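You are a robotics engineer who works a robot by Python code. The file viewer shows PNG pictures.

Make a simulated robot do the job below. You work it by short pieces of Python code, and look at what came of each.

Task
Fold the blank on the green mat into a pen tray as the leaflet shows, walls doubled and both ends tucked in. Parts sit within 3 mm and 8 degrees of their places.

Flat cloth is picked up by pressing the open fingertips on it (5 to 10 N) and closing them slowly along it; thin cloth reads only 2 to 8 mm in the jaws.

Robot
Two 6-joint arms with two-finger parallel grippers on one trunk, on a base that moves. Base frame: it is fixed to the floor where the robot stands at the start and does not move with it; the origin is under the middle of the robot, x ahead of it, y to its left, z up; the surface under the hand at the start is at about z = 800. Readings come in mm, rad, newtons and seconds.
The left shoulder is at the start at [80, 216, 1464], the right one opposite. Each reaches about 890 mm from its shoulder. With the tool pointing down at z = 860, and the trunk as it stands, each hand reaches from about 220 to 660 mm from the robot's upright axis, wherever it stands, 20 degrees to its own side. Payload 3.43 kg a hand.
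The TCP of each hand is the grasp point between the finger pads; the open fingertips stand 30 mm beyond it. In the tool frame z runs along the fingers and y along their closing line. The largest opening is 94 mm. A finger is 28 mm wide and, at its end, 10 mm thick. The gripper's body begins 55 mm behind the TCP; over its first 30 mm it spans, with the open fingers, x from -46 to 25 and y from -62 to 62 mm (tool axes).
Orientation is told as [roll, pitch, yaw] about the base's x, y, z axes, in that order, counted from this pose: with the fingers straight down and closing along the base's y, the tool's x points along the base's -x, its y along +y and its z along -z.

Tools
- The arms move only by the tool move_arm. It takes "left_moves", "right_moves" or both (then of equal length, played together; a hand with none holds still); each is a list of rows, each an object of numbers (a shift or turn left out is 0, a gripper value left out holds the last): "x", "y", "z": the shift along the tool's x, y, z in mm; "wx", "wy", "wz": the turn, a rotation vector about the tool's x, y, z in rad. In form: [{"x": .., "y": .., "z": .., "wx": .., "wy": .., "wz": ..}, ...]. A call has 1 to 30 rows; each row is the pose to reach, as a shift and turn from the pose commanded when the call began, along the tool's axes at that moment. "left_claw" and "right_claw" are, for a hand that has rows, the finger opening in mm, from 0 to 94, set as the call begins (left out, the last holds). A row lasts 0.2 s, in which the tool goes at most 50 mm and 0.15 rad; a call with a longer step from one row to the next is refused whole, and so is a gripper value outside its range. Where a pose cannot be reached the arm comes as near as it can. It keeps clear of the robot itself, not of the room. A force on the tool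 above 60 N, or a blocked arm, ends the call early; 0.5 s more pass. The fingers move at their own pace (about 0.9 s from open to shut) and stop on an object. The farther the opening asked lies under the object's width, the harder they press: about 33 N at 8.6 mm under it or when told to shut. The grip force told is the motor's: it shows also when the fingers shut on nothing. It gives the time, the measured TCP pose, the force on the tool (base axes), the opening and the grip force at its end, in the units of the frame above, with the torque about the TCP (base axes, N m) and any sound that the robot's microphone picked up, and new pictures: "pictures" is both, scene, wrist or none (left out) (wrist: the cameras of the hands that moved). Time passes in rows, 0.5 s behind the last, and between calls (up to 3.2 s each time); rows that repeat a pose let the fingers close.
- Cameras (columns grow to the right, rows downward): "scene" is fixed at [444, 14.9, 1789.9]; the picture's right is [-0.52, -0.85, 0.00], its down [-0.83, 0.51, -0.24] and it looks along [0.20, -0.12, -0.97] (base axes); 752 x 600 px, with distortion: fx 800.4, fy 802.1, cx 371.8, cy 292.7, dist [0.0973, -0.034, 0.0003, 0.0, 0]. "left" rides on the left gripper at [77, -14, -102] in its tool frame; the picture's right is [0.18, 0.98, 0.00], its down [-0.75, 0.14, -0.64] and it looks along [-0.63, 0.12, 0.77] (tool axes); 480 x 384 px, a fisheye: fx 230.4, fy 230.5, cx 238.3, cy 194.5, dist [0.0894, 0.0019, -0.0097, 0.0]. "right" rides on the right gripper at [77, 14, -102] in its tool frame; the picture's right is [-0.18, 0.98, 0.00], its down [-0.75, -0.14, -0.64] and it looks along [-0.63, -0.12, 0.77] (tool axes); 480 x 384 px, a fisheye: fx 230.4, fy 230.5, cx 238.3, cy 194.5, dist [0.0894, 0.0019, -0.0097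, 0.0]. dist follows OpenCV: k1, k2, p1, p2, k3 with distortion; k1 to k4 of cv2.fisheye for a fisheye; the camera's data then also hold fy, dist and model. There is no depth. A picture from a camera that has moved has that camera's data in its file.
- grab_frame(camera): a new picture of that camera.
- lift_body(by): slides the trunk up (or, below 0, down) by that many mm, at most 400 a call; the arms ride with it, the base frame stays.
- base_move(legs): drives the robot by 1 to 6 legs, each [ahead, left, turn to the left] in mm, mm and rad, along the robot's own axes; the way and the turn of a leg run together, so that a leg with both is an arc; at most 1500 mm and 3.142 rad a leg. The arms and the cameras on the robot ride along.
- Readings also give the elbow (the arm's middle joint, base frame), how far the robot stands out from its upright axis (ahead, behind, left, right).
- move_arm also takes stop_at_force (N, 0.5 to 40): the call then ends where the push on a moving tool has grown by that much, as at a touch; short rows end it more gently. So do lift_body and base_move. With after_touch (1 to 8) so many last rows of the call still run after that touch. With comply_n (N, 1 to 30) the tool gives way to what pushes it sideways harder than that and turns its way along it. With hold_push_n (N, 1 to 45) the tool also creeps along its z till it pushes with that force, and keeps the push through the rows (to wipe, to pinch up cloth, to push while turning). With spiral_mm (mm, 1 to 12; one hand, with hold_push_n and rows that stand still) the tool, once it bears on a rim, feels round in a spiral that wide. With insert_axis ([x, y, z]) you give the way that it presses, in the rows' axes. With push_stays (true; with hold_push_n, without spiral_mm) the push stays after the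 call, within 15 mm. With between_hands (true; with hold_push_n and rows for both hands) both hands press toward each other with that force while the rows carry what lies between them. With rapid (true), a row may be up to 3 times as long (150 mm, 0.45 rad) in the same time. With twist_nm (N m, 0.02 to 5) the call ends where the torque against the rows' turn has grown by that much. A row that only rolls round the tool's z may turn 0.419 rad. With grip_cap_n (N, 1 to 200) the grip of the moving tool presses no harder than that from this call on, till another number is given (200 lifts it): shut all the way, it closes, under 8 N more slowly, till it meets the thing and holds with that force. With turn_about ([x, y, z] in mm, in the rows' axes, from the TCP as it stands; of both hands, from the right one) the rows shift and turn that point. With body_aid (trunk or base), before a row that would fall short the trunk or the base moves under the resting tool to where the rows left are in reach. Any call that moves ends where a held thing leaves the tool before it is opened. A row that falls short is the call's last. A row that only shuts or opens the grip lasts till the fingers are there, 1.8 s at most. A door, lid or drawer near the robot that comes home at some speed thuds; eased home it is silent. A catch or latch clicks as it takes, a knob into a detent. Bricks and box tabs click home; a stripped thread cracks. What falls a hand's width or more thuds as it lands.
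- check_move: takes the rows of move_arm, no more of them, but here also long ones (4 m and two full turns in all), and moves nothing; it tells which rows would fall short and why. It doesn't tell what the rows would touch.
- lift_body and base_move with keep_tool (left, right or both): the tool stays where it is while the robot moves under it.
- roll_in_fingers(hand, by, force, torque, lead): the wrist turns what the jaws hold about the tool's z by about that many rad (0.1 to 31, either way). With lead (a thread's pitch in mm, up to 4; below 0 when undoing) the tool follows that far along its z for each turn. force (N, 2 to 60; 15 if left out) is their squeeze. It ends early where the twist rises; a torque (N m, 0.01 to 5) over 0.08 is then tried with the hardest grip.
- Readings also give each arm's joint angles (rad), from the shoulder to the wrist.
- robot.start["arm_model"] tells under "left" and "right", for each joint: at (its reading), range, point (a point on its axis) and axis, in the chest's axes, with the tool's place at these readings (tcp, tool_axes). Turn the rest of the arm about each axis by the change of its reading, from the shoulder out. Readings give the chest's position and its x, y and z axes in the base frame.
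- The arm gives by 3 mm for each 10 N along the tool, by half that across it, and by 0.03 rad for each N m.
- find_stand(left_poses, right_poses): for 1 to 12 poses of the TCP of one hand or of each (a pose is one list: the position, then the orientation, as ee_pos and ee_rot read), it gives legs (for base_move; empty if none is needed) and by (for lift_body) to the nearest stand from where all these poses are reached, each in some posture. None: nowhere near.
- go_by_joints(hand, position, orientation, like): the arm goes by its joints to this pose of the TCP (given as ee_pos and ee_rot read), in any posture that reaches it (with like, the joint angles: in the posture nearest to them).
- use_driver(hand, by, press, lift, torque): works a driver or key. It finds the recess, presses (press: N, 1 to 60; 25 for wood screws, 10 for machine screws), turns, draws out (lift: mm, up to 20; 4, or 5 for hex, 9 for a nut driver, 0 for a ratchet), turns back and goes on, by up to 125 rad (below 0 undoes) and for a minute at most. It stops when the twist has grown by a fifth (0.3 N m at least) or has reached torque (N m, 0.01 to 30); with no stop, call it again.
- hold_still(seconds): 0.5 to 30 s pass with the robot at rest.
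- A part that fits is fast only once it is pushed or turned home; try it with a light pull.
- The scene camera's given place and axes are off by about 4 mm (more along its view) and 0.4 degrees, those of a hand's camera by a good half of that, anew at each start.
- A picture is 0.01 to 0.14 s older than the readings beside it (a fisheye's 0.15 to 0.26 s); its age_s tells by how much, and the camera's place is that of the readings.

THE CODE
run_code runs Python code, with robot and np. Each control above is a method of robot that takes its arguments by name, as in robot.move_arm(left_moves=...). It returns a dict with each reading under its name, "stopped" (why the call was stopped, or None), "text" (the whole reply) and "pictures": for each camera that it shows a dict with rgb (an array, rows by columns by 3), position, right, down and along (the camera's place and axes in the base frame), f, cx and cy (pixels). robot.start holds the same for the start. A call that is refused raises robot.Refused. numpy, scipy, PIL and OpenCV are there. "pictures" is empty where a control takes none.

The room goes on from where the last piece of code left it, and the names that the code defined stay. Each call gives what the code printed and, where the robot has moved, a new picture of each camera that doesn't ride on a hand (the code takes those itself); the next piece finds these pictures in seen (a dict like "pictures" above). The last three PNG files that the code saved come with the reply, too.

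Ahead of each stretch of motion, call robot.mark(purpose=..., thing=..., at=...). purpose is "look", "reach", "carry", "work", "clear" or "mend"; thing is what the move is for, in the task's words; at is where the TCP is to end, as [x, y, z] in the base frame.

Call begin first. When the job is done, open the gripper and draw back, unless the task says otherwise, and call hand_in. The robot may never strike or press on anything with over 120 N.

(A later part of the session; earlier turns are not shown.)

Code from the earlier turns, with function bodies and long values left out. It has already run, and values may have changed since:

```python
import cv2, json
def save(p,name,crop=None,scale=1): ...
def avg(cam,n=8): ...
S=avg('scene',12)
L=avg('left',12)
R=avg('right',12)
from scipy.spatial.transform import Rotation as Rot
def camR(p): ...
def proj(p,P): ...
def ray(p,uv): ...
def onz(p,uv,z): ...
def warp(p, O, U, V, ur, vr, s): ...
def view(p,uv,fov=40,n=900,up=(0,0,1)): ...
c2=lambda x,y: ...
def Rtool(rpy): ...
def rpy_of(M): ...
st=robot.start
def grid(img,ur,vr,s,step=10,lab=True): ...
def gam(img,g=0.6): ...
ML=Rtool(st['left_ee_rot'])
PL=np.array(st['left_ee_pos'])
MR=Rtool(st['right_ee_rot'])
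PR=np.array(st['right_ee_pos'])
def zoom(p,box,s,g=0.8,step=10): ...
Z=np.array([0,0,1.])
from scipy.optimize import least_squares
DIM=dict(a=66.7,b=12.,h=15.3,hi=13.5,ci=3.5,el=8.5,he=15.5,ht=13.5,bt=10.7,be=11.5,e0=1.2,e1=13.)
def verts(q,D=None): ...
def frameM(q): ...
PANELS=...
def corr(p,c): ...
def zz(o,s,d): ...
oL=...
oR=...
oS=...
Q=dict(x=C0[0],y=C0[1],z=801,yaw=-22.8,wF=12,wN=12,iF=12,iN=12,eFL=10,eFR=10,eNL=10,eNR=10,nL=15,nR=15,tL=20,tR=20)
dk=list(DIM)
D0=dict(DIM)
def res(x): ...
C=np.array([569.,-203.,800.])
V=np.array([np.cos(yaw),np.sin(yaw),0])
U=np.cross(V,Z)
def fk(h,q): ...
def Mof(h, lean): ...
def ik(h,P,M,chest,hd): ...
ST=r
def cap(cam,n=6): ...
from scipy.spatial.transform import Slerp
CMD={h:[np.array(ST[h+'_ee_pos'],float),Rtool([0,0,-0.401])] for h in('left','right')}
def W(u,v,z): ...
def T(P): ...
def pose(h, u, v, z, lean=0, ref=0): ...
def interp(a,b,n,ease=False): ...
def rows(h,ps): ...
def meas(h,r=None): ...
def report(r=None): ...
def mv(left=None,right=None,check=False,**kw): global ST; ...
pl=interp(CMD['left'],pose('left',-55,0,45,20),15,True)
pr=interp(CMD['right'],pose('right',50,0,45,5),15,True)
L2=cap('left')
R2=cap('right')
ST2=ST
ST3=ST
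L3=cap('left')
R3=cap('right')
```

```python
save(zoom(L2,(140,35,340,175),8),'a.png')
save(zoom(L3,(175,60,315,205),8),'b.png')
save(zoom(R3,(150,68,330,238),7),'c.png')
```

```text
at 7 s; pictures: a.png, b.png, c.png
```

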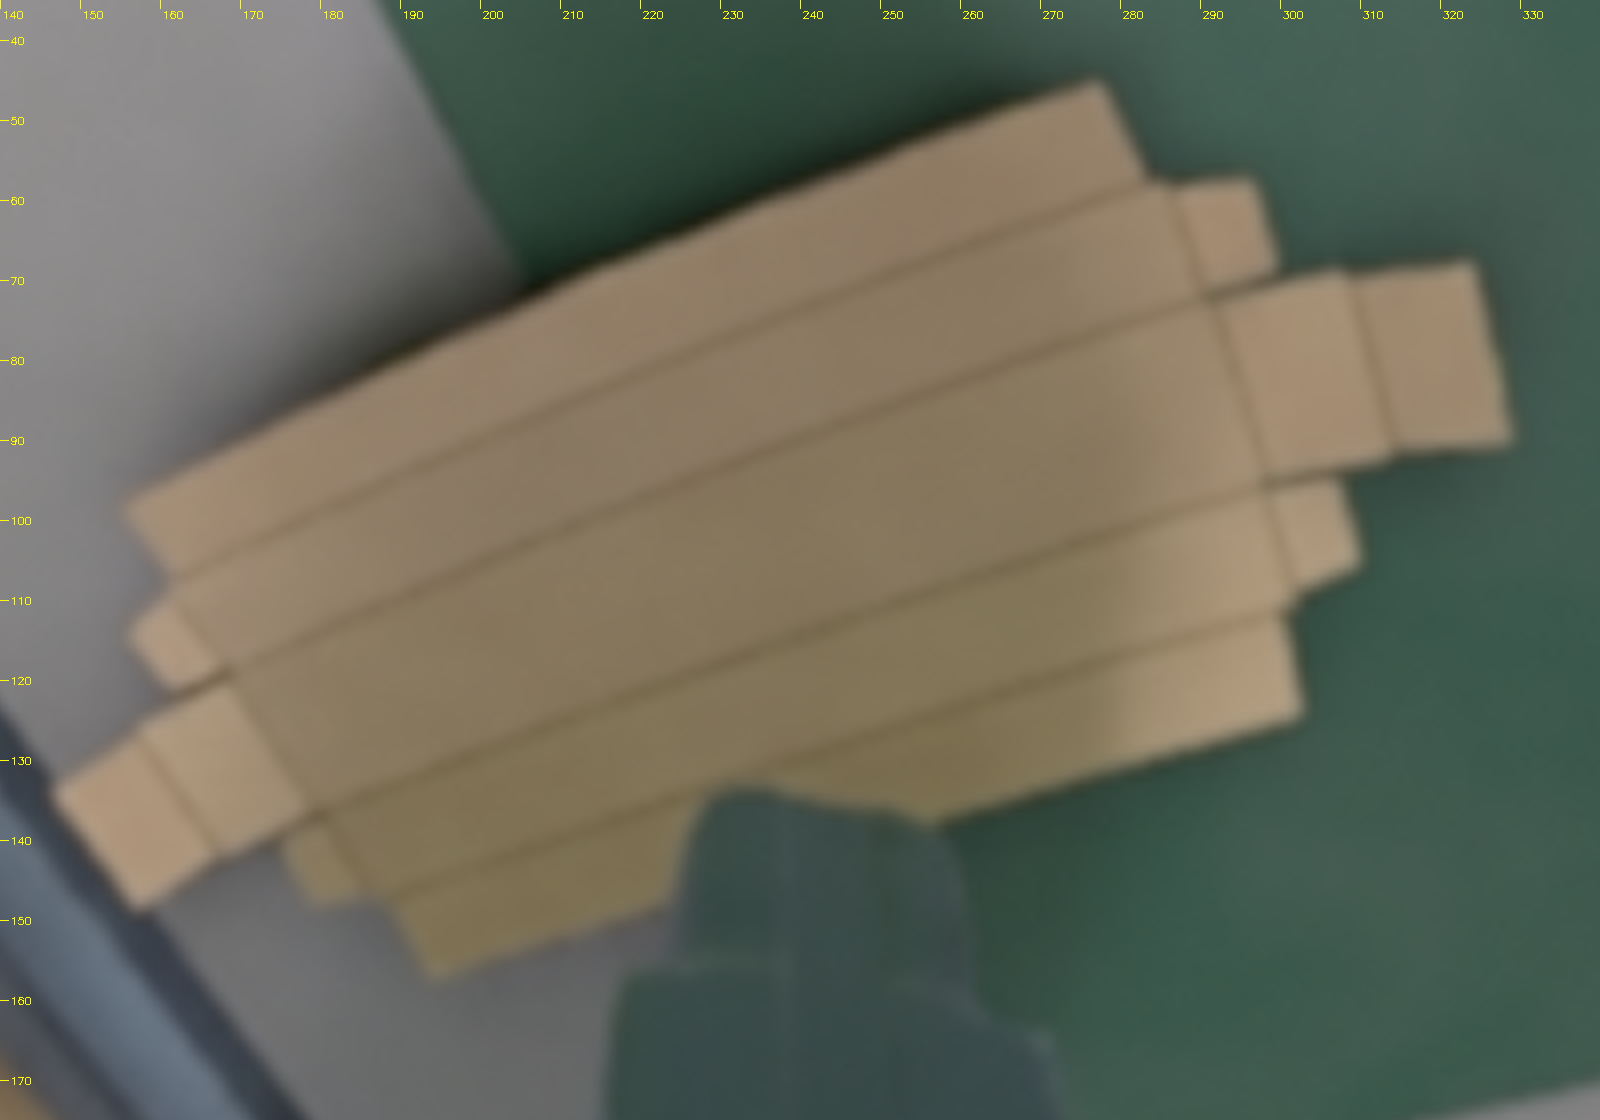

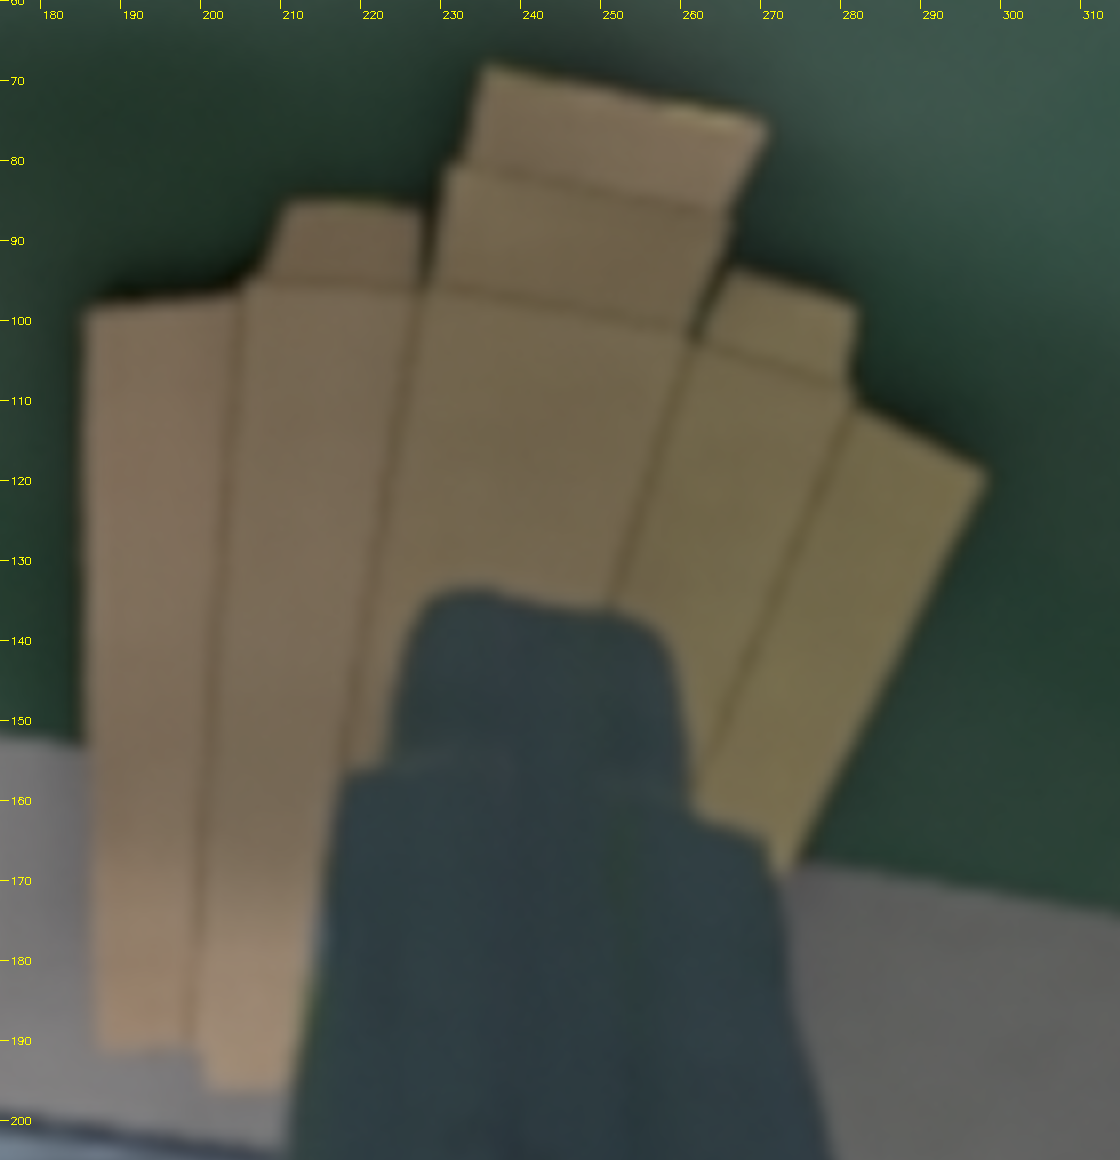

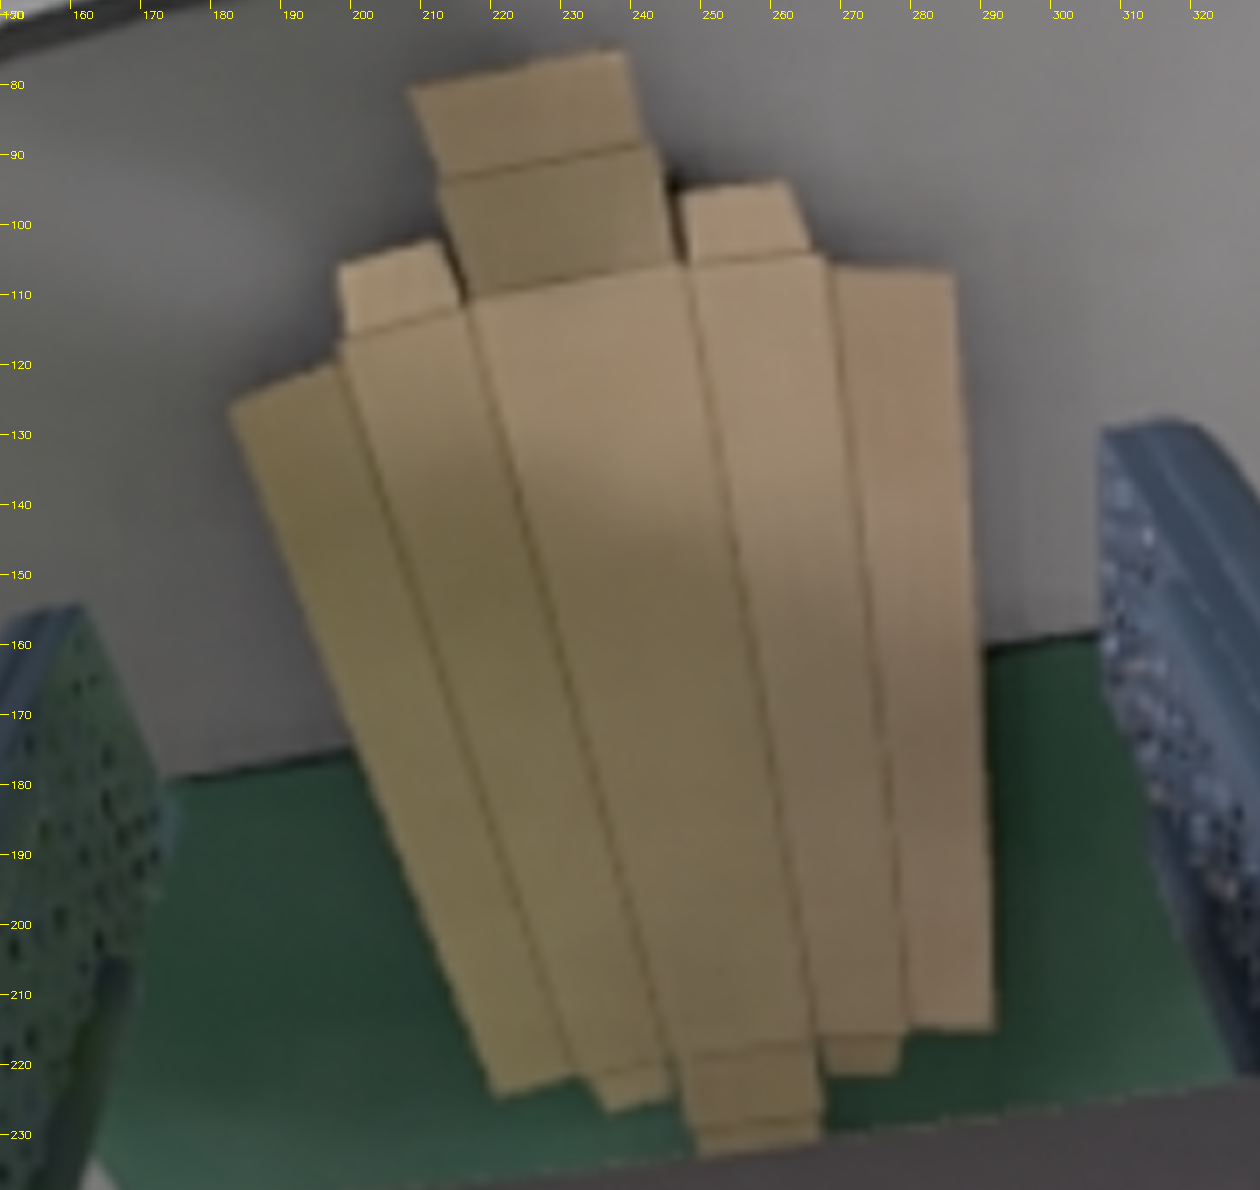

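```python
oL2=zz((140,35),8,dict(i1NR=(118,506),i1NL=(1102,77),i1FL=(1307,717),i1FR=(435,985),tNL=(1475,259),tFL=(1516,446),tNR=(48,792),tFR=(135,917),bNL=(1212,297),bFL=(1267,484),bNR=(230,675),bFR=(320,815),nNL=(1347,268),nFL=(1396,460),nNR=(138,725),nFR=(225,862),e1NL=(1255,176),e0NL=(1281,268),e0FL=(1340,477),e1FL=(1364,566),e1NR=(125,633),e1FR=(312,910),i0NL=(1148,182),i0FL=(1284,613),i0NR=(176,582),i0FR=(390,902)))
oL3=zz((175,60),8,dict(tNL=(484,62),tFL=(771,120),nNL=(445,164),nFL=(736,215),bNL=(423,290),bFL=(694,338),e1NL=(286,200),e0NL=(424,203),e0FL=(735,264),e1FL=(861,304),i1NL=(82,306),i1FL=(991,471),i0NL=(243,293),i0FL=(853,403),i1NR=(96,1055),i0NR=(192,1048),e1NR=(205,1094)))
oR3=zz((150,68),7,dict(tFR=(408,87),tNR=(627,47),nFR=(436,186),nNR=(657,143),bFR=(466,305),bNR=(686,264),e1FR=(336,266),e0FR=(439,238),e0NR=(680,192),e1NR=(788,179),i1FR=(227,405),i1NR=(955,270),i0FR=(338,359),i0NR=(828,265),i1FL=(496,1099),i1NL=(996,1030),i0FL=(578,1076),i0NL=(908,1028),bFL=(673,1056),bNL=(817,1036),e1FL=(608,1113),e0FL=(673,1099),e0NL=(828,1075),e1NL=(896,1074)))
fL=[((14,-47,30),(165.3,123.2)),((-14,-47,30),(165.5,163.5)),((14,47,30),(315.3,150.3)),((-14,47,30),(302.5,182.5)),((14,0,30),(242.7,135.3))]
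fR=[((14,47,30),(307,128.8)),((-14,47,30),(307.3,166.5)),((14,-47,30),(161.7,154.0)),((-14,-47,30),(175.8,184.5))]
Q.update(pitch=0,roll=0); qk=list(Q)
views=[(S,oS,0),(L,oL,1),(R,oR,2),(L2['raw'],oL2,1),(L3['raw'],oL3,1),(R3['raw'],oR3,2)]
def res(x):
    q=dict(zip(qk,x)); D=dict(zip(dk,x[len(qk):])); n=len(qk)+len(dk); c=x[n:n+18].reshape(3,6); e=x[n+18:].reshape(-1,3); vs=verts(q,D); r=[]
    for (p,o,i),ee in zip(views,e):
        r+=list(((proj(corr(p,c[i]),[vs[k]+ee for k in o])-np.array(list(o.values())))/0.4).ravel())
    r+=list(e.ravel()/0.4)
    for cc,sg in zip(c,((4,.4),(2.3,.25),(2.3,.25))): r+=list(cc[:3]/sg[0])+list(cc[3:]/sg[1])
    for p,cc,f,M,P in((L,c[1],fL,ML,PL),(R,c[2],fR,MR,PR)):
        r+=list(((proj(corr(p,cc),[P+M@np.array(a) for a,b in f])-np.array([b for a,b in f]))/0.8).ravel())
    r+=[(D[k]-D0[k])/1 for k in dk]
    return np.array(r)
sol=least_squares(res,np.r_[list(Q.values()),list(DIM.values()),np.zeros(18+18)]); x=sol.x
sd=np.sqrt(np.diag(np.linalg.inv(sol.jac.T@sol.jac)))
print('; '.join('%s %.2f+-%.2f'%a for a in zip(qk+dk,x,sd)))
n=len(qk)+len(dk); print(x[n:n+18].reshape(3,6)); print(x[n+18:].reshape(-1,3)); print(np.sqrt(np.mean(sol.fun**2))); print(sol.fun[-30:-12]); print(T(x[:3]))
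```

```text
x 570.03+-0.26; y -201.87+-0.32; z 801.70+-0.49; yaw -22.64+-0.10; wF 7.40+-1.29; wN 9.25+-1.15; iF 7.49+-2.49; iN 6.80+-1.98; eFL 4.78+-1.94; eFR 4.43+-3.01; eNL 5.73+-1.76; eNR 6.81+-2.18; nL 14.43+-1.10; nR 13.62+-1.36; tL 13.63+-1.95; tR 15.00+-2.51; pitch 0.14+-0.13; roll 0.79+-0.39; a 66.92+-0.14; b 12.05+-0.10; h 15.50+-0.15; hi 13.73+-0.15; ci 3.34+-0.13; el 9.07+-0.12; he 15.82+-0.16; ht 14.24+-0.21; bt 10.61+-0.10; be 11.71+-0.10; e0 1.26+-0.14; e1 12.66+-0.14
[[ 1.    0.69  0.88  0.08  0.    0.18]
 [-0.08 -0.66  7.8  -0.19 -0.23  0.15]
 [ 1.68 -2.17  0.15 -0.04  0.02 -0.05]]
[[ 0.01  0.01  0.01]
 [ 0.17 -0.39 -0.56]
 [ 0.29 -0.75 -0.32]
 [ 0.52  0.91  0.65]
 [ 0.65 -0.3   0.34]
 [-1.65  0.51 -0.12]]
1.1965139866763095
[ 0.76  0.32 -0.19 -0.64  1.86 -0.63 -0.79  2.12  2.04  0.31 -0.52 -0.29 -0.   -1.04  2.31 -1.2   2.01  1.37]
[-1.45  0.5   1.7 ]
at 7 s; pictures: none, as the robot has not moved
```

```python
def corr(p,c):
    p=dict(p); M=camR(p); p['position']=p['position']+np.asarray(c[:3])@M
    M2=Rot.from_rotvec(np.radians(c[3:6])).as_matrix()@M; p['right'],p['down'],p['along']=M2
    if len(c)>6: p['f']=p['f']*(1+c[6]/100); p['fy']=p['fy']*(1+c[6]/100); p['cx']=p['cx']+c[7]; p['cy']=p['cy']+c[8]
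    return p
def res(x,wf=0.8):
    q=dict(zip(qk,x)); D=dict(zip(dk,x[len(qk):])); n=len(qk)+len(dk); c=x[n:n+27].reshape(3,9); e=x[n+27:].reshape(-1,3); vs=verts(q,D); r=[]
    for (p,o,i),ee in zip(views,e):
        r+=list(((proj(corr(p,c[i]),[vs[k]+ee for k in o])-np.array(list(o.values())))/0.4).ravel())
    r+=list(e.ravel()/0.4)
    for cc,sg in zip(c,((4,.4),(2.3,.25),(2.3,.25))): r+=list(cc[:3]/sg[0]/np.array([1,1,2]))+list(cc[3:6]/sg[1])+[cc[6]/1,cc[7]/1,cc[8]/1]
    for p,cc,f,M,P in((L,c[1],fL,ML,PL),(R,c[2],fR,MR,PR)):
        r+=list(((proj(corr(p,cc),[P+M@np.array(a) for a,b in f])-np.array([b for a,b in f]))/wf).ravel())
    r+=[(D[k]-D0[k])/1 for k in dk]
    return np.array(r)
for wf in(100,0.8):
    sol=least_squares(res,np.r_[list(Q.values()),list(DIM.values()),np.zeros(27+18)],args=(wf,)); x=sol.x
    sd=np.sqrt(np.diag(np.linalg.inv(sol.jac.T@sol.jac)))
    print('; '.join('%s %.2f+-%.2f'%a for a in zip(qk+dk,x,sd)))
    print(x[n:n+27].reshape(3,9)); print(x[n+27:].reshape(-1,3)); print(np.sqrt(np.mean(sol.fun**2))); print(sol.fun[-30:-12]*wf); print(T(x[:3]))
for p,h,s in((L3,'left',ST3),(R3,'right',ST3),(L2,'left',ST2),(R2,'right',ST2),({'raw':L},'left',st),({'raw':R},'right',st)):
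    P,M=meas(h,s); print(h,M.T@(p['raw']['position']-P),(camR(p['raw'])@M).ravel()*100)
```

```text
x 569.33+-0.53; y -202.39+-0.46; z 803.56+-1.81; yaw -22.59+-0.14; wF 6.66+-1.30; wN 9.88+-1.16; iF 7.65+-2.51; iN 6.86+-1.99; eFL 4.58+-1.95; eFR 4.12+-3.06; eNL 6.41+-1.76; eNR 7.27+-2.20; nL 14.93+-1.11; nR 13.91+-1.39; tL 13.63+-1.95; tR 15.18+-2.53; pitch 0.35+-0.15; roll 1.23+-0.40; a 66.98+-0.21; b 12.04+-0.10; h 15.52+-0.15; hi 13.75+-0.15; ci 3.34+-0.13; el 9.07+-0.12; he 15.86+-0.17; ht 14.29+-0.21; bt 10.58+-0.10; be 11.69+-0.10; e0 1.27+-0.14; e1 12.67+-0.14
[[ 1.17  0.69 -0.65  0.07 -0.03  0.19 -0.04 -0.05 -0.  ]
 [-2.99  1.13  9.74 -0.   -0.24  0.08 -1.33 -1.63  1.16]
 [ 1.64 -1.09  0.2   0.18  0.17  0.04 -1.25  0.55  0.6 ]]
[[ 0.01  0.01  0.  ]
 [ 0.03 -0.45 -0.25]
 [-0.08 -0.41 -0.12]
 [ 0.58  0.56  0.32]
 [-0.24  0.08 -0.1 ]
 [-0.3   0.22  0.15]]
1.0545525816348535
[ 3.67 -2.38  2.48 -2.75  3.96 -2.74  1.55 -0.45  4.78 -2.27  0.02 -1.27  0.39 -2.17  4.04 -2.39  3.56 -0.59]
[-0.7   0.07  3.56]
x 569.77+-0.27; y -201.83+-0.33; z 801.62+-0.50; yaw -22.67+-0.12; wF 6.85+-1.30; wN 9.74+-1.16; iF 7.61+-2.50; iN 6.71+-1.99; eFL 4.60+-1.95; eFR 4.59+-3.02; eNL 6.11+-1.76; eNR 7.30+-2.19; nL 14.73+-1.11; nR 14.05+-1.37; tL 13.59+-1.95; tR 15.02+-2.52; pitch 0.23+-0.14; roll 1.17+-0.39; a 67.05+-0.15; b 12.05+-0.10; h 15.51+-0.15; hi 13.75+-0.15; ci 3.34+-0.13; el 9.07+-0.12; he 15.86+-0.16; ht 14.29+-0.21; bt 10.59+-0.10; be 11.70+-0.10; e0 1.26+-0.14; e1 12.67+-0.14
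[[ 0.74  0.72 -0.38  0.09 -0.01  0.14 -0.02 -0.04 -0.02]
 [-0.61 -0.66  9.09  0.05 -0.12  0.13 -0.72 -1.07  0.93]
 [ 2.89 -2.66  2.91  0.19  0.2   0.05 -1.47  0.81  0.33]]
[[ 0.01  0.    0.  ]
 [-0.28 -0.49 -0.42]
 [-0.09 -0.55 -0.18]
 [ 0.8   0.91  0.45]
 [ 0.73 -0.54  0.3 ]
 [-1.17  0.66 -0.14]]
1.1293408195904426
[ 0.64  0.09 -0.1  -0.54  1.79 -0.59 -0.47  1.65  1.89  0.07 -0.35 -0.3   0.06 -0.67  1.45 -0.97  1.44  1.09]
[-1.38  0.25  1.62]
left [  76.83  -14.11 -101.92] [ 18.31  98.31   0.11 -75.41  14.11 -64.14 -63.07  11.66  76.72]
right [  76.25   13.67 -102.1 ] [-18.34  98.3   -0.19 -75.29 -14.17 -64.27 -63.2  -11.65  76.61]
left [  76.74  -12.32 -103.89] [ 18.09  98.35  -0.04 -75.33  13.83 -64.29 -63.23  11.66  76.59]
right [  77.62   15.12 -101.62] [-18.4   98.29  -0.03 -75.28 -14.11 -64.29 -63.2  -11.81  76.59]
left [  76.2   -15.7  -102.29] [ 18.35  98.3   -0.06 -75.24  14.   -64.37 -63.27  11.85  76.53]
right [  76.31   13.62 -103.28] [-18.37  98.3   -0.07 -75.39 -14.13 -64.16 -63.08 -11.73  76.71]
at 7 s; pictures: none, as the robot has not moved
```

```python
S3=cap('scene')
save(zoom(S3,(290,180,640,370),4.5),'a.png')
P,M=meas('left',ST2)
im=grid(gam(warp(R2,P,M[:,0],-M[:,2],(-130,130),(-40,200),4)),(-130,130),(-40,200),4,20)
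save(im,'b.png'); print(M.T@(R2['position']-P))
for h,uv in(('left',[(441,268),(444,299)]),('right',[(491,258),(494,288)])):
    P,M=meas(h)
    for v in ray(S3,uv):
        o=M.T@(S3['position']-P); d=M.T@v
        print(h,[o+d*(z-o[2])/d[2] for z in(-100,-130,-160)])
```

```text
[ -91.33 -386.96  -77.2 ]
left [array([ -56.76,    8.27, -100.  ]), array([ -63.42,    0.35, -130.  ]), array([ -70.08,   -7.58, -160.  ])]
left [array([ -54.21,  -24.57, -100.  ]), array([ -60.97,  -31.25, -130.  ]), array([ -67.72,  -37.92, -160.  ])]
right [array([ -51.75,  -13.77, -100.  ]), array([ -60.45,   -5.66, -130.  ]), array([ -69.16,    2.45, -160.  ])]
right [array([ -54.82,   18.6 , -100.  ]), array([ -63.41,   25.48, -130.  ]), array([ -72.  ,   32.36, -160.  ])]
at 7 s; pictures: a.png, b.png
```

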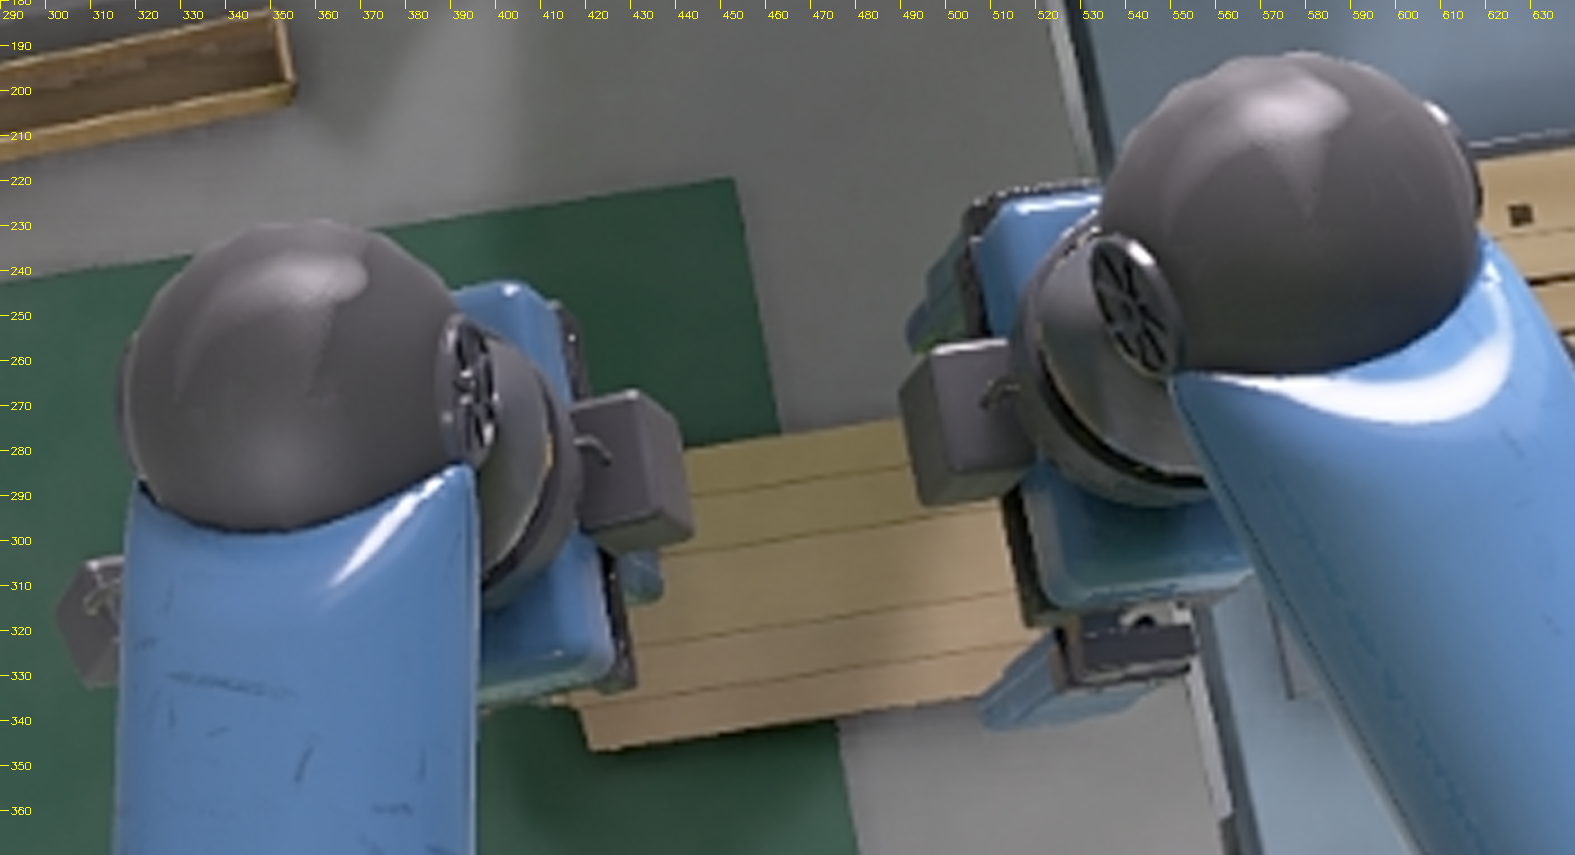

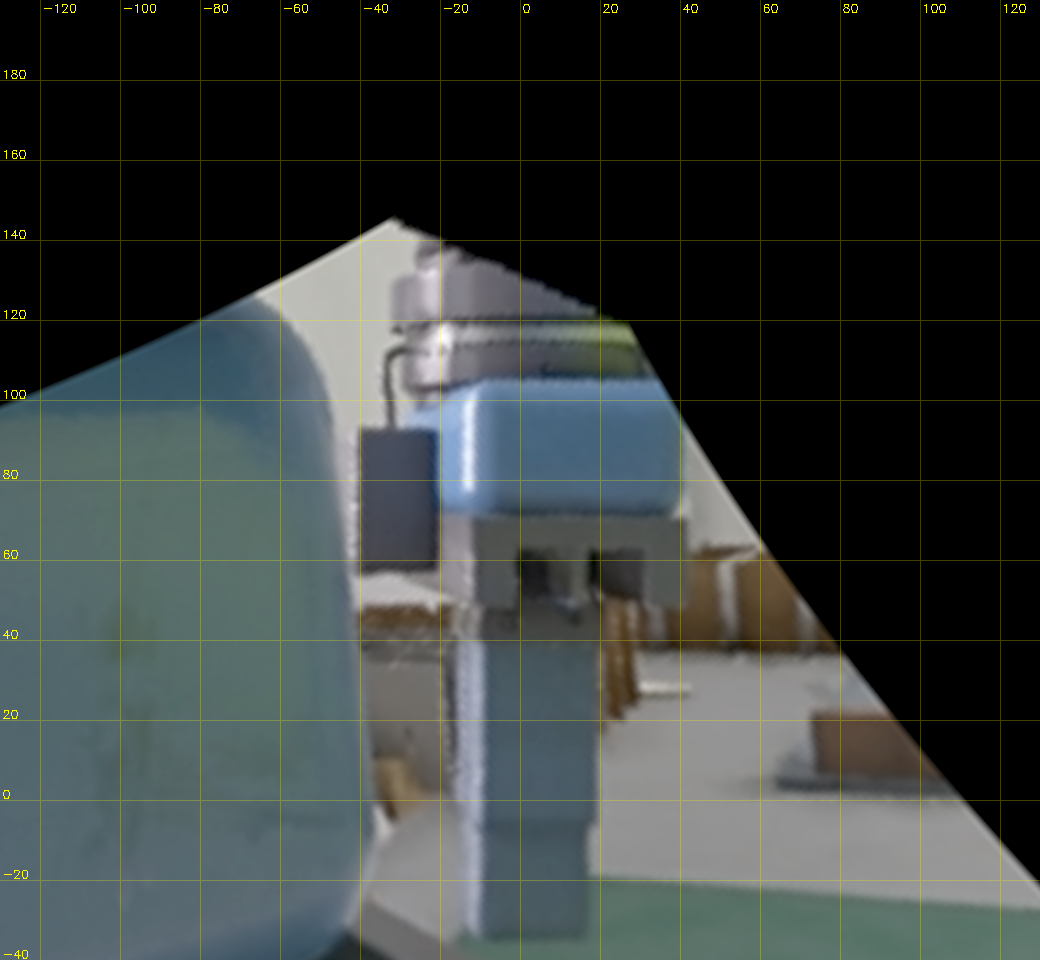

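```python
def res(x,wf=0.6):
    q=dict(zip(qk,x)); D=dict(zip(dk,x[len(qk):])); n=len(qk)+len(dk); c=x[n:n+27].reshape(3,9); e=x[n+27:].reshape(-1,3); vs=verts(q,D); r=[]
    for (p,o,i),ee in zip(views,e):
        r+=list(((proj(corr(p,c[i]),[vs[k]+ee for k in o])-np.array(list(o.values())))/0.4).ravel())
    r+=list(e.ravel()/0.8)+[q['pitch']/0.05,q['roll']/0.05]
    for cc,sg in zip(c,((4,.4),(2.3,.25),(2.3,.25))): r+=list(cc[:3]/sg[0]/np.array([1,1,2]))+list(cc[3:6]/sg[1])+[cc[6]/.5,cc[7]/.7,cc[8]/.7]
    for p,cc,f,M,P in((L,c[1],fL,ML,L['position']-ML@np.array([77,-14,-102])),(R,c[2],fR,MR,R['position']-MR@np.array([77,14,-102]))):
        r+=list(((proj(corr(p,cc),[P+M@np.array(a) for a,b in f])-np.array([b for a,b in f]))/wf).ravel())
    r+=[(D[k]-D0[k])/1 for k in dk]
    return np.array(r)
sol=least_squares(res,np.r_[list(Q.values()),list(DIM.values()),np.zeros(27+18)]); x=sol.x
sd=np.sqrt(np.diag(np.linalg.inv(sol.jac.T@sol.jac)))
print('; '.join('%s %.2f+-%.2f'%a for a in zip(qk+dk,x,sd)))
cc=x[n:n+27].reshape(3,9); print(cc); print(x[n+27:].reshape(-1,3)); print(sol.fun[-30:-12]*.6)
CC={'scene':cc[0],'left':cc[1],'right':cc[2]}; Q=dict(zip(qk,x)); DIM=dict(zip(dk,x[len(qk):n]))
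C=np.array([Q['x'],Q['y'],800.]); yaw=np.radians(Q['yaw']); V=np.array([np.cos(yaw),np.sin(yaw),0]); U=np.cross(V,Z)
def mark(purpose,thing,p): robot.mark(purpose=purpose,thing=thing,at=[round(float(a),1) for a in p[0]])
a=pose('left',-47,0,7,20,14); b=pose('right',45,0,3,0)
mark('reach','blank: hold its floor down and straddle its long walls',b)
mv(interp(CMD['left'],a,6,True),interp(CMD['right'],b,6,True))
L4=cap('left'); R4=cap('right')
save(L4,'a.png',scale=2.5); save(R4,'b.png',scale=2.5)
```

```text
x 569.52+-0.44; y -202.17+-0.45; z 802.69+-0.70; yaw -22.71+-0.11; wF 8.81+-1.12; wN 7.78+-1.01; iF 7.03+-2.50; iN 7.62+-1.98; eFL 5.60+-1.91; eFR 4.74+-3.01; eNL 5.60+-1.75; eNR 6.46+-2.18; nL 14.41+-1.10; nR 13.26+-1.35; tL 13.60+-1.95; tR 15.33+-2.49; pitch 0.02+-0.05; roll 0.02+-0.05; a 66.71+-0.18; b 12.05+-0.10; h 15.43+-0.15; hi 13.70+-0.15; ci 3.33+-0.13; el 9.04+-0.12; he 15.75+-0.16; ht 14.18+-0.21; bt 10.62+-0.10; be 11.72+-0.10; e0 1.24+-0.14; e1 12.58+-0.14
[[ 1.14  0.58  2.05  0.09 -0.04  0.14  0.09 -0.04 -0.  ]
 [-1.93  0.11  8.15 -0.06 -0.23  0.07 -0.4  -0.67  0.57]
 [ 2.95 -0.92  2.06  0.03  0.24  0.05 -0.84  0.5   0.62]]
[[ 0.04  0.03  0.03]
 [ 0.55 -0.85 -0.87]
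 [ 0.1  -1.61 -0.51]
 [ 0.28  0.76  1.16]
 [-0.06  0.41  0.39]
 [-0.91  1.26 -0.19]]
[ 0.03  0.2  -0.66 -0.6   0.64 -0.79 -1.42  1.38  0.92  0.05 -0.76 -0.19 -0.25 -0.39  0.59 -0.71  0.63  1.51]
t 9.0 stopped None {"left joints allow a turn about the tool's z of": [1.571, -2.443], "right joints allow a turn about the tool's z of": [4.189, -1.745]}
  left tip [-32.66  -0.47  11.6 ] err [ 1.19 -0.47 -0.19] rot [ 0.16  0.06 -0.17] F [-1.21  0.04  0.3 ] w 0.2 g 26.5
  right tip [43.53  0.71  4.4 ] err [-1.47  0.71  1.4 ] rot [-0.11  0.17 -0.2 ] F [0.32 0.02 0.1 ] w 94.0 g 0.1
at 9 s; pictures: scene, a.png, b.png
```

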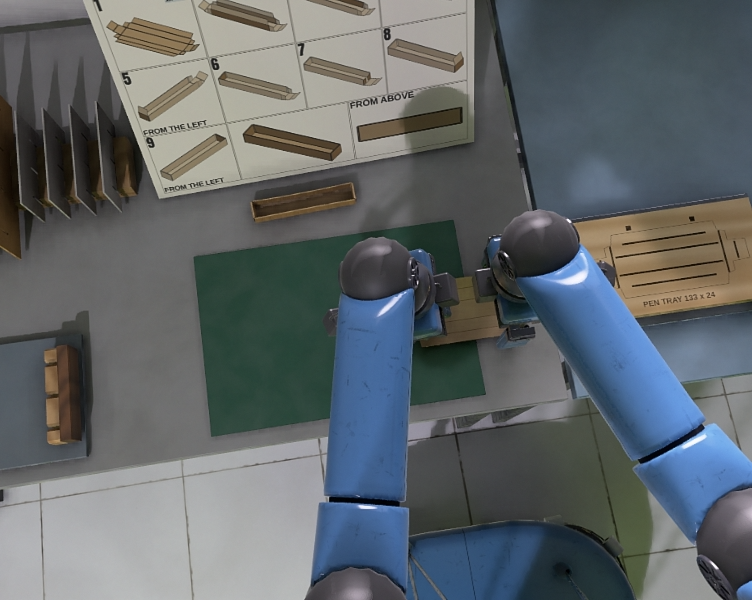

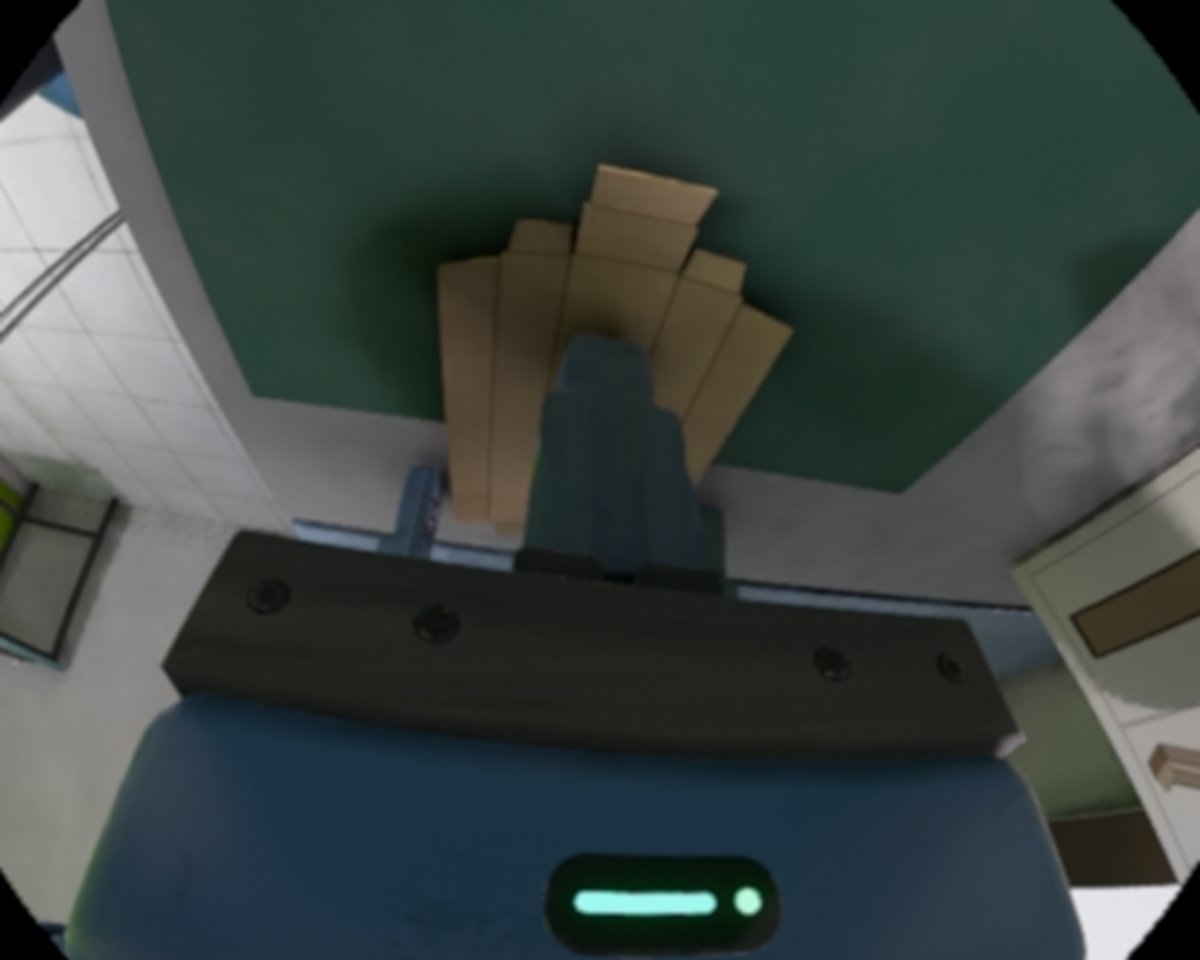

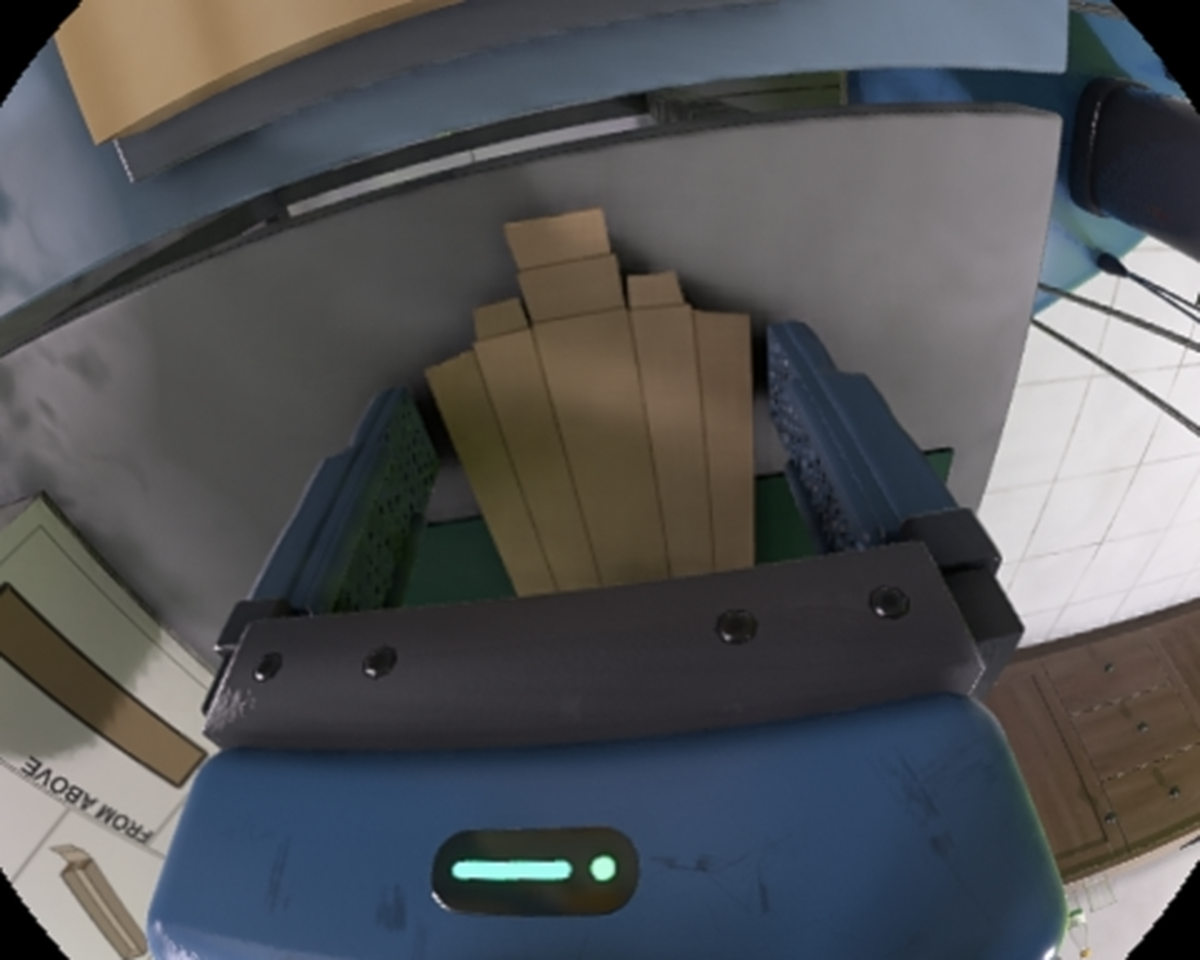

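```python
CAMT={'left':(np.array([77,-14,-102.]),np.array([[.1833,.983,0],[-.753,.1404,-.6428],[-.6319,.1178,.766]])),'right':(np.array([77,14,-102.]),np.array([[-.1833,.983,0],[-.753,-.1404,-.6428],[-.6319,-.1178,.766]]))}
def atcmd(p,h,ps=None):
    P,M=ps or CMD[h]; q=dict(p['raw']); q['position']=P+M@CAMT[h][0]; q['right'],q['down'],q['along']=CAMT[h][1]@M.T
    o=corr(q,CC[h]); o['raw']=p['raw']; o['cam']=h; o['pose']=[P.copy(),M.copy()]; o['off']=T(p['raw']['position'])-T(q['position']); return o
def capc(h,n=6): return atcmd(cap(h,n),h)
def fingers(ps,w):
    P,M=ps; o=[]
    for s in(-1,1):
        a,b=s*w/2,s*(w/2+10)
        o.append([P+M@np.array(v) for v in[(14,a,30),(14,b,30),(-14,b,30),(-14,a,30)]])
        o.append([P+M@np.array(v) for v in[(14,a,30),(14,b,30),(14,b,5),(14,a,5)]])
    return o
def overlay(p,box,s,q=None,fing=None,g=0.7,side=True):
    im=zoom(p,box,s,g); ov=im.copy()
    def poly(pts,col):
        pts=np.array(pts); pp=np.vstack([np.linspace(pts[i],pts[(i+1)%len(pts)],12) for i in range(len(pts))])
        uv=(proj(p,pp)-np.array(box[:2]))*s; cv2.polylines(ov,[np.round(uv*8).astype(np.int32)],False,col,1,cv2.LINE_AA,3)
    if q:
        vs=verts(q)
        for pn in PANELS: poly([vs[k] for k in pn],{'b':(0,255,0),'i':(255,60,60),'r':(0,255,255),'m':(255,255,0),'s':(255,0,255)}[pn[0][0]])
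    for f in fing or []: poly(f,(255,255,255))
    ov=cv2.addWeighted(im,0.35,ov,0.65,0)
    return np.hstack([im,ov]) if side else ov
L4=atcmd(L4,'left'); R4=atcmd(R4,'right'); print(L4['off'],R4['off'])
save(overlay(L4,(150,55,330,225),7,Q,fingers(CMD['left'],0)+fingers(CMD['right'],94),side=False),'a.png')
save(overlay(R4,(135,75,335,240),7,Q,fingers(CMD['right'],94),side=False),'b.png')
```

```text
[-0.62  1.12  0.11] [-1.17  1.22  1.6 ]
at 9 s; pictures: a.png, b.png
```

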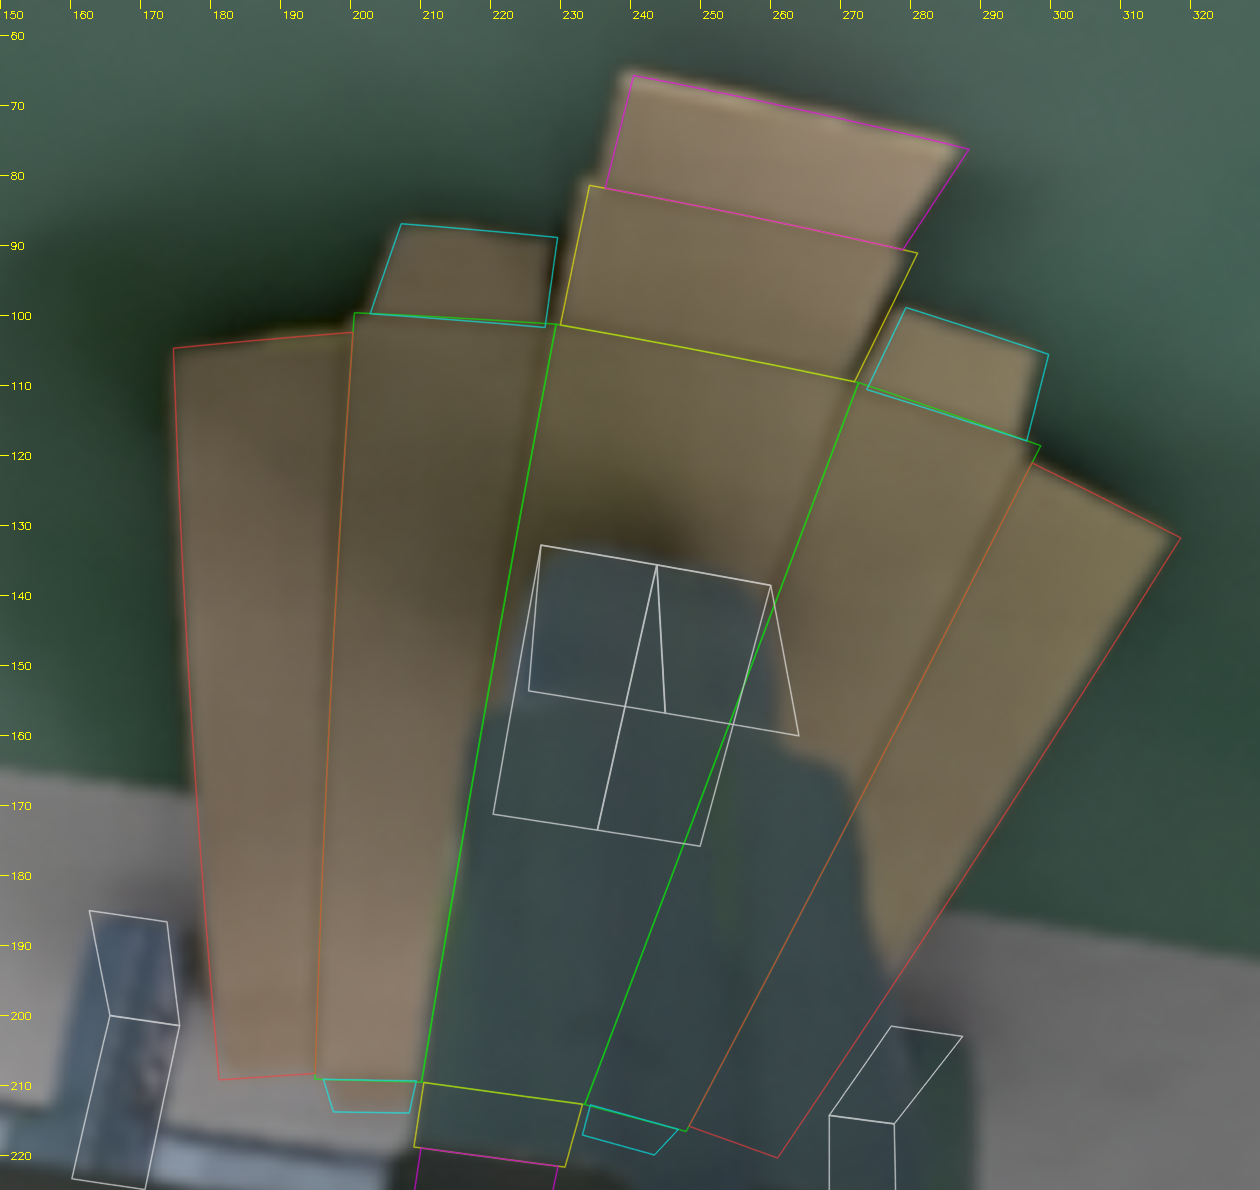

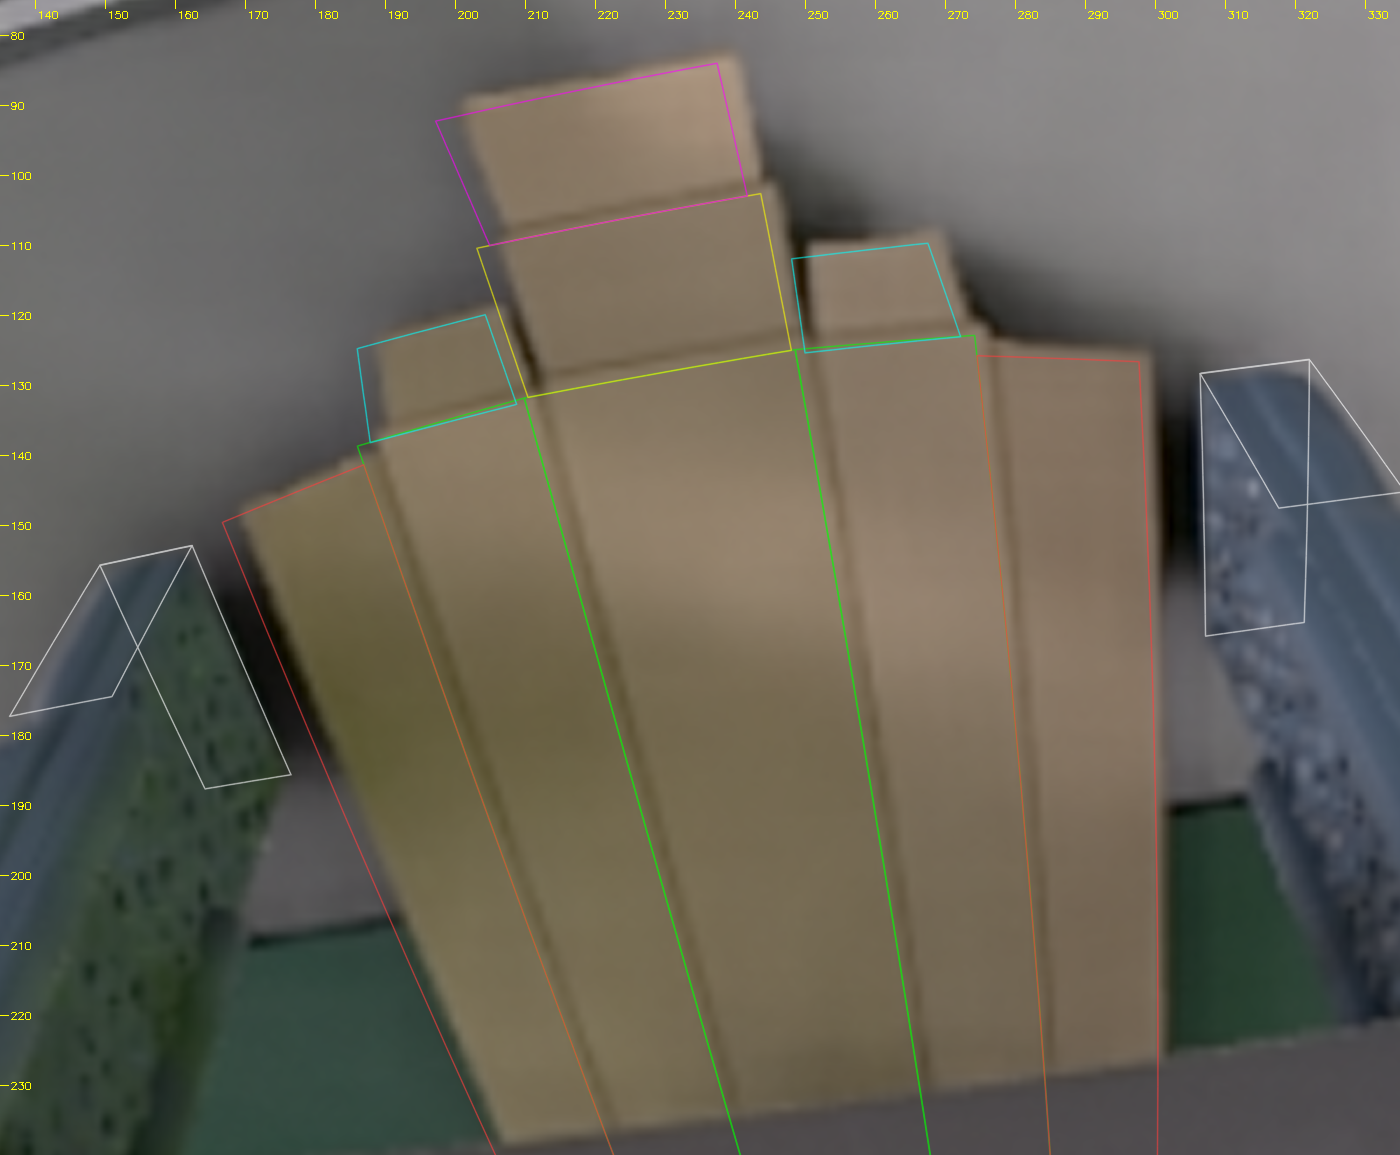

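```python
def adj(h,du,dv,dz): CMD[h][0]=CMD[h][0]+U*du+V*dv+Z*dz
adj('right',-1.3,1.3,1.0); adj('left',0.2,0.3,-0.2)
a=pose('left',-47,0,0.3,20,14); b=pose('right',44,0,2,0)
mark('work','hold the floor of the blank down',a)
mv(interp(CMD['left'],a,4),interp(CMD['right'],b,4),right_claw=85)
def look(q=None,bl=(150,55,330,225),br=(135,75,335,240),s=7,side=False):
    global Lc,Rc
    Lc=capc('left'); Rc=capc('right'); print('cam off',Lc['off'],Rc['off'])
    f=fingers(CMD['left'],ST['left_grip_width'])+fingers(CMD['right'],ST['right_grip_width']) if q else None
    save(overlay(Lc,bl,s,q,f,side=side),'a.png'); save(overlay(Rc,br,s,q,f,side=side),'b.png')
look(Q)
```

```text
t 10.1 stopped None {"left joints allow a turn about the tool's z of": [1.571, -2.618], "right joints allow a turn about the tool's z of": [4.189, -1.745]}
  left tip [-33.1   -0.47   7.7 ] err [ 0.74 -0.47  2.61] rot [ 0.16  0.06 -0.34] F [-0.23 -0.75  7.5 ] w 0.2 g 25.9
  right tip [44.01 -0.71  2.6 ] err [ 0.01 -0.71  0.6 ] rot [-0.11  0.17 -0.2 ] F [ 0.49  0.64 -0.3 ] w 85.1 g 0.1
cam off [0.18 0.48 3.51] [-0.26 -0.11  0.3 ]
at 10 s; pictures: scene, a.png, b.png
```

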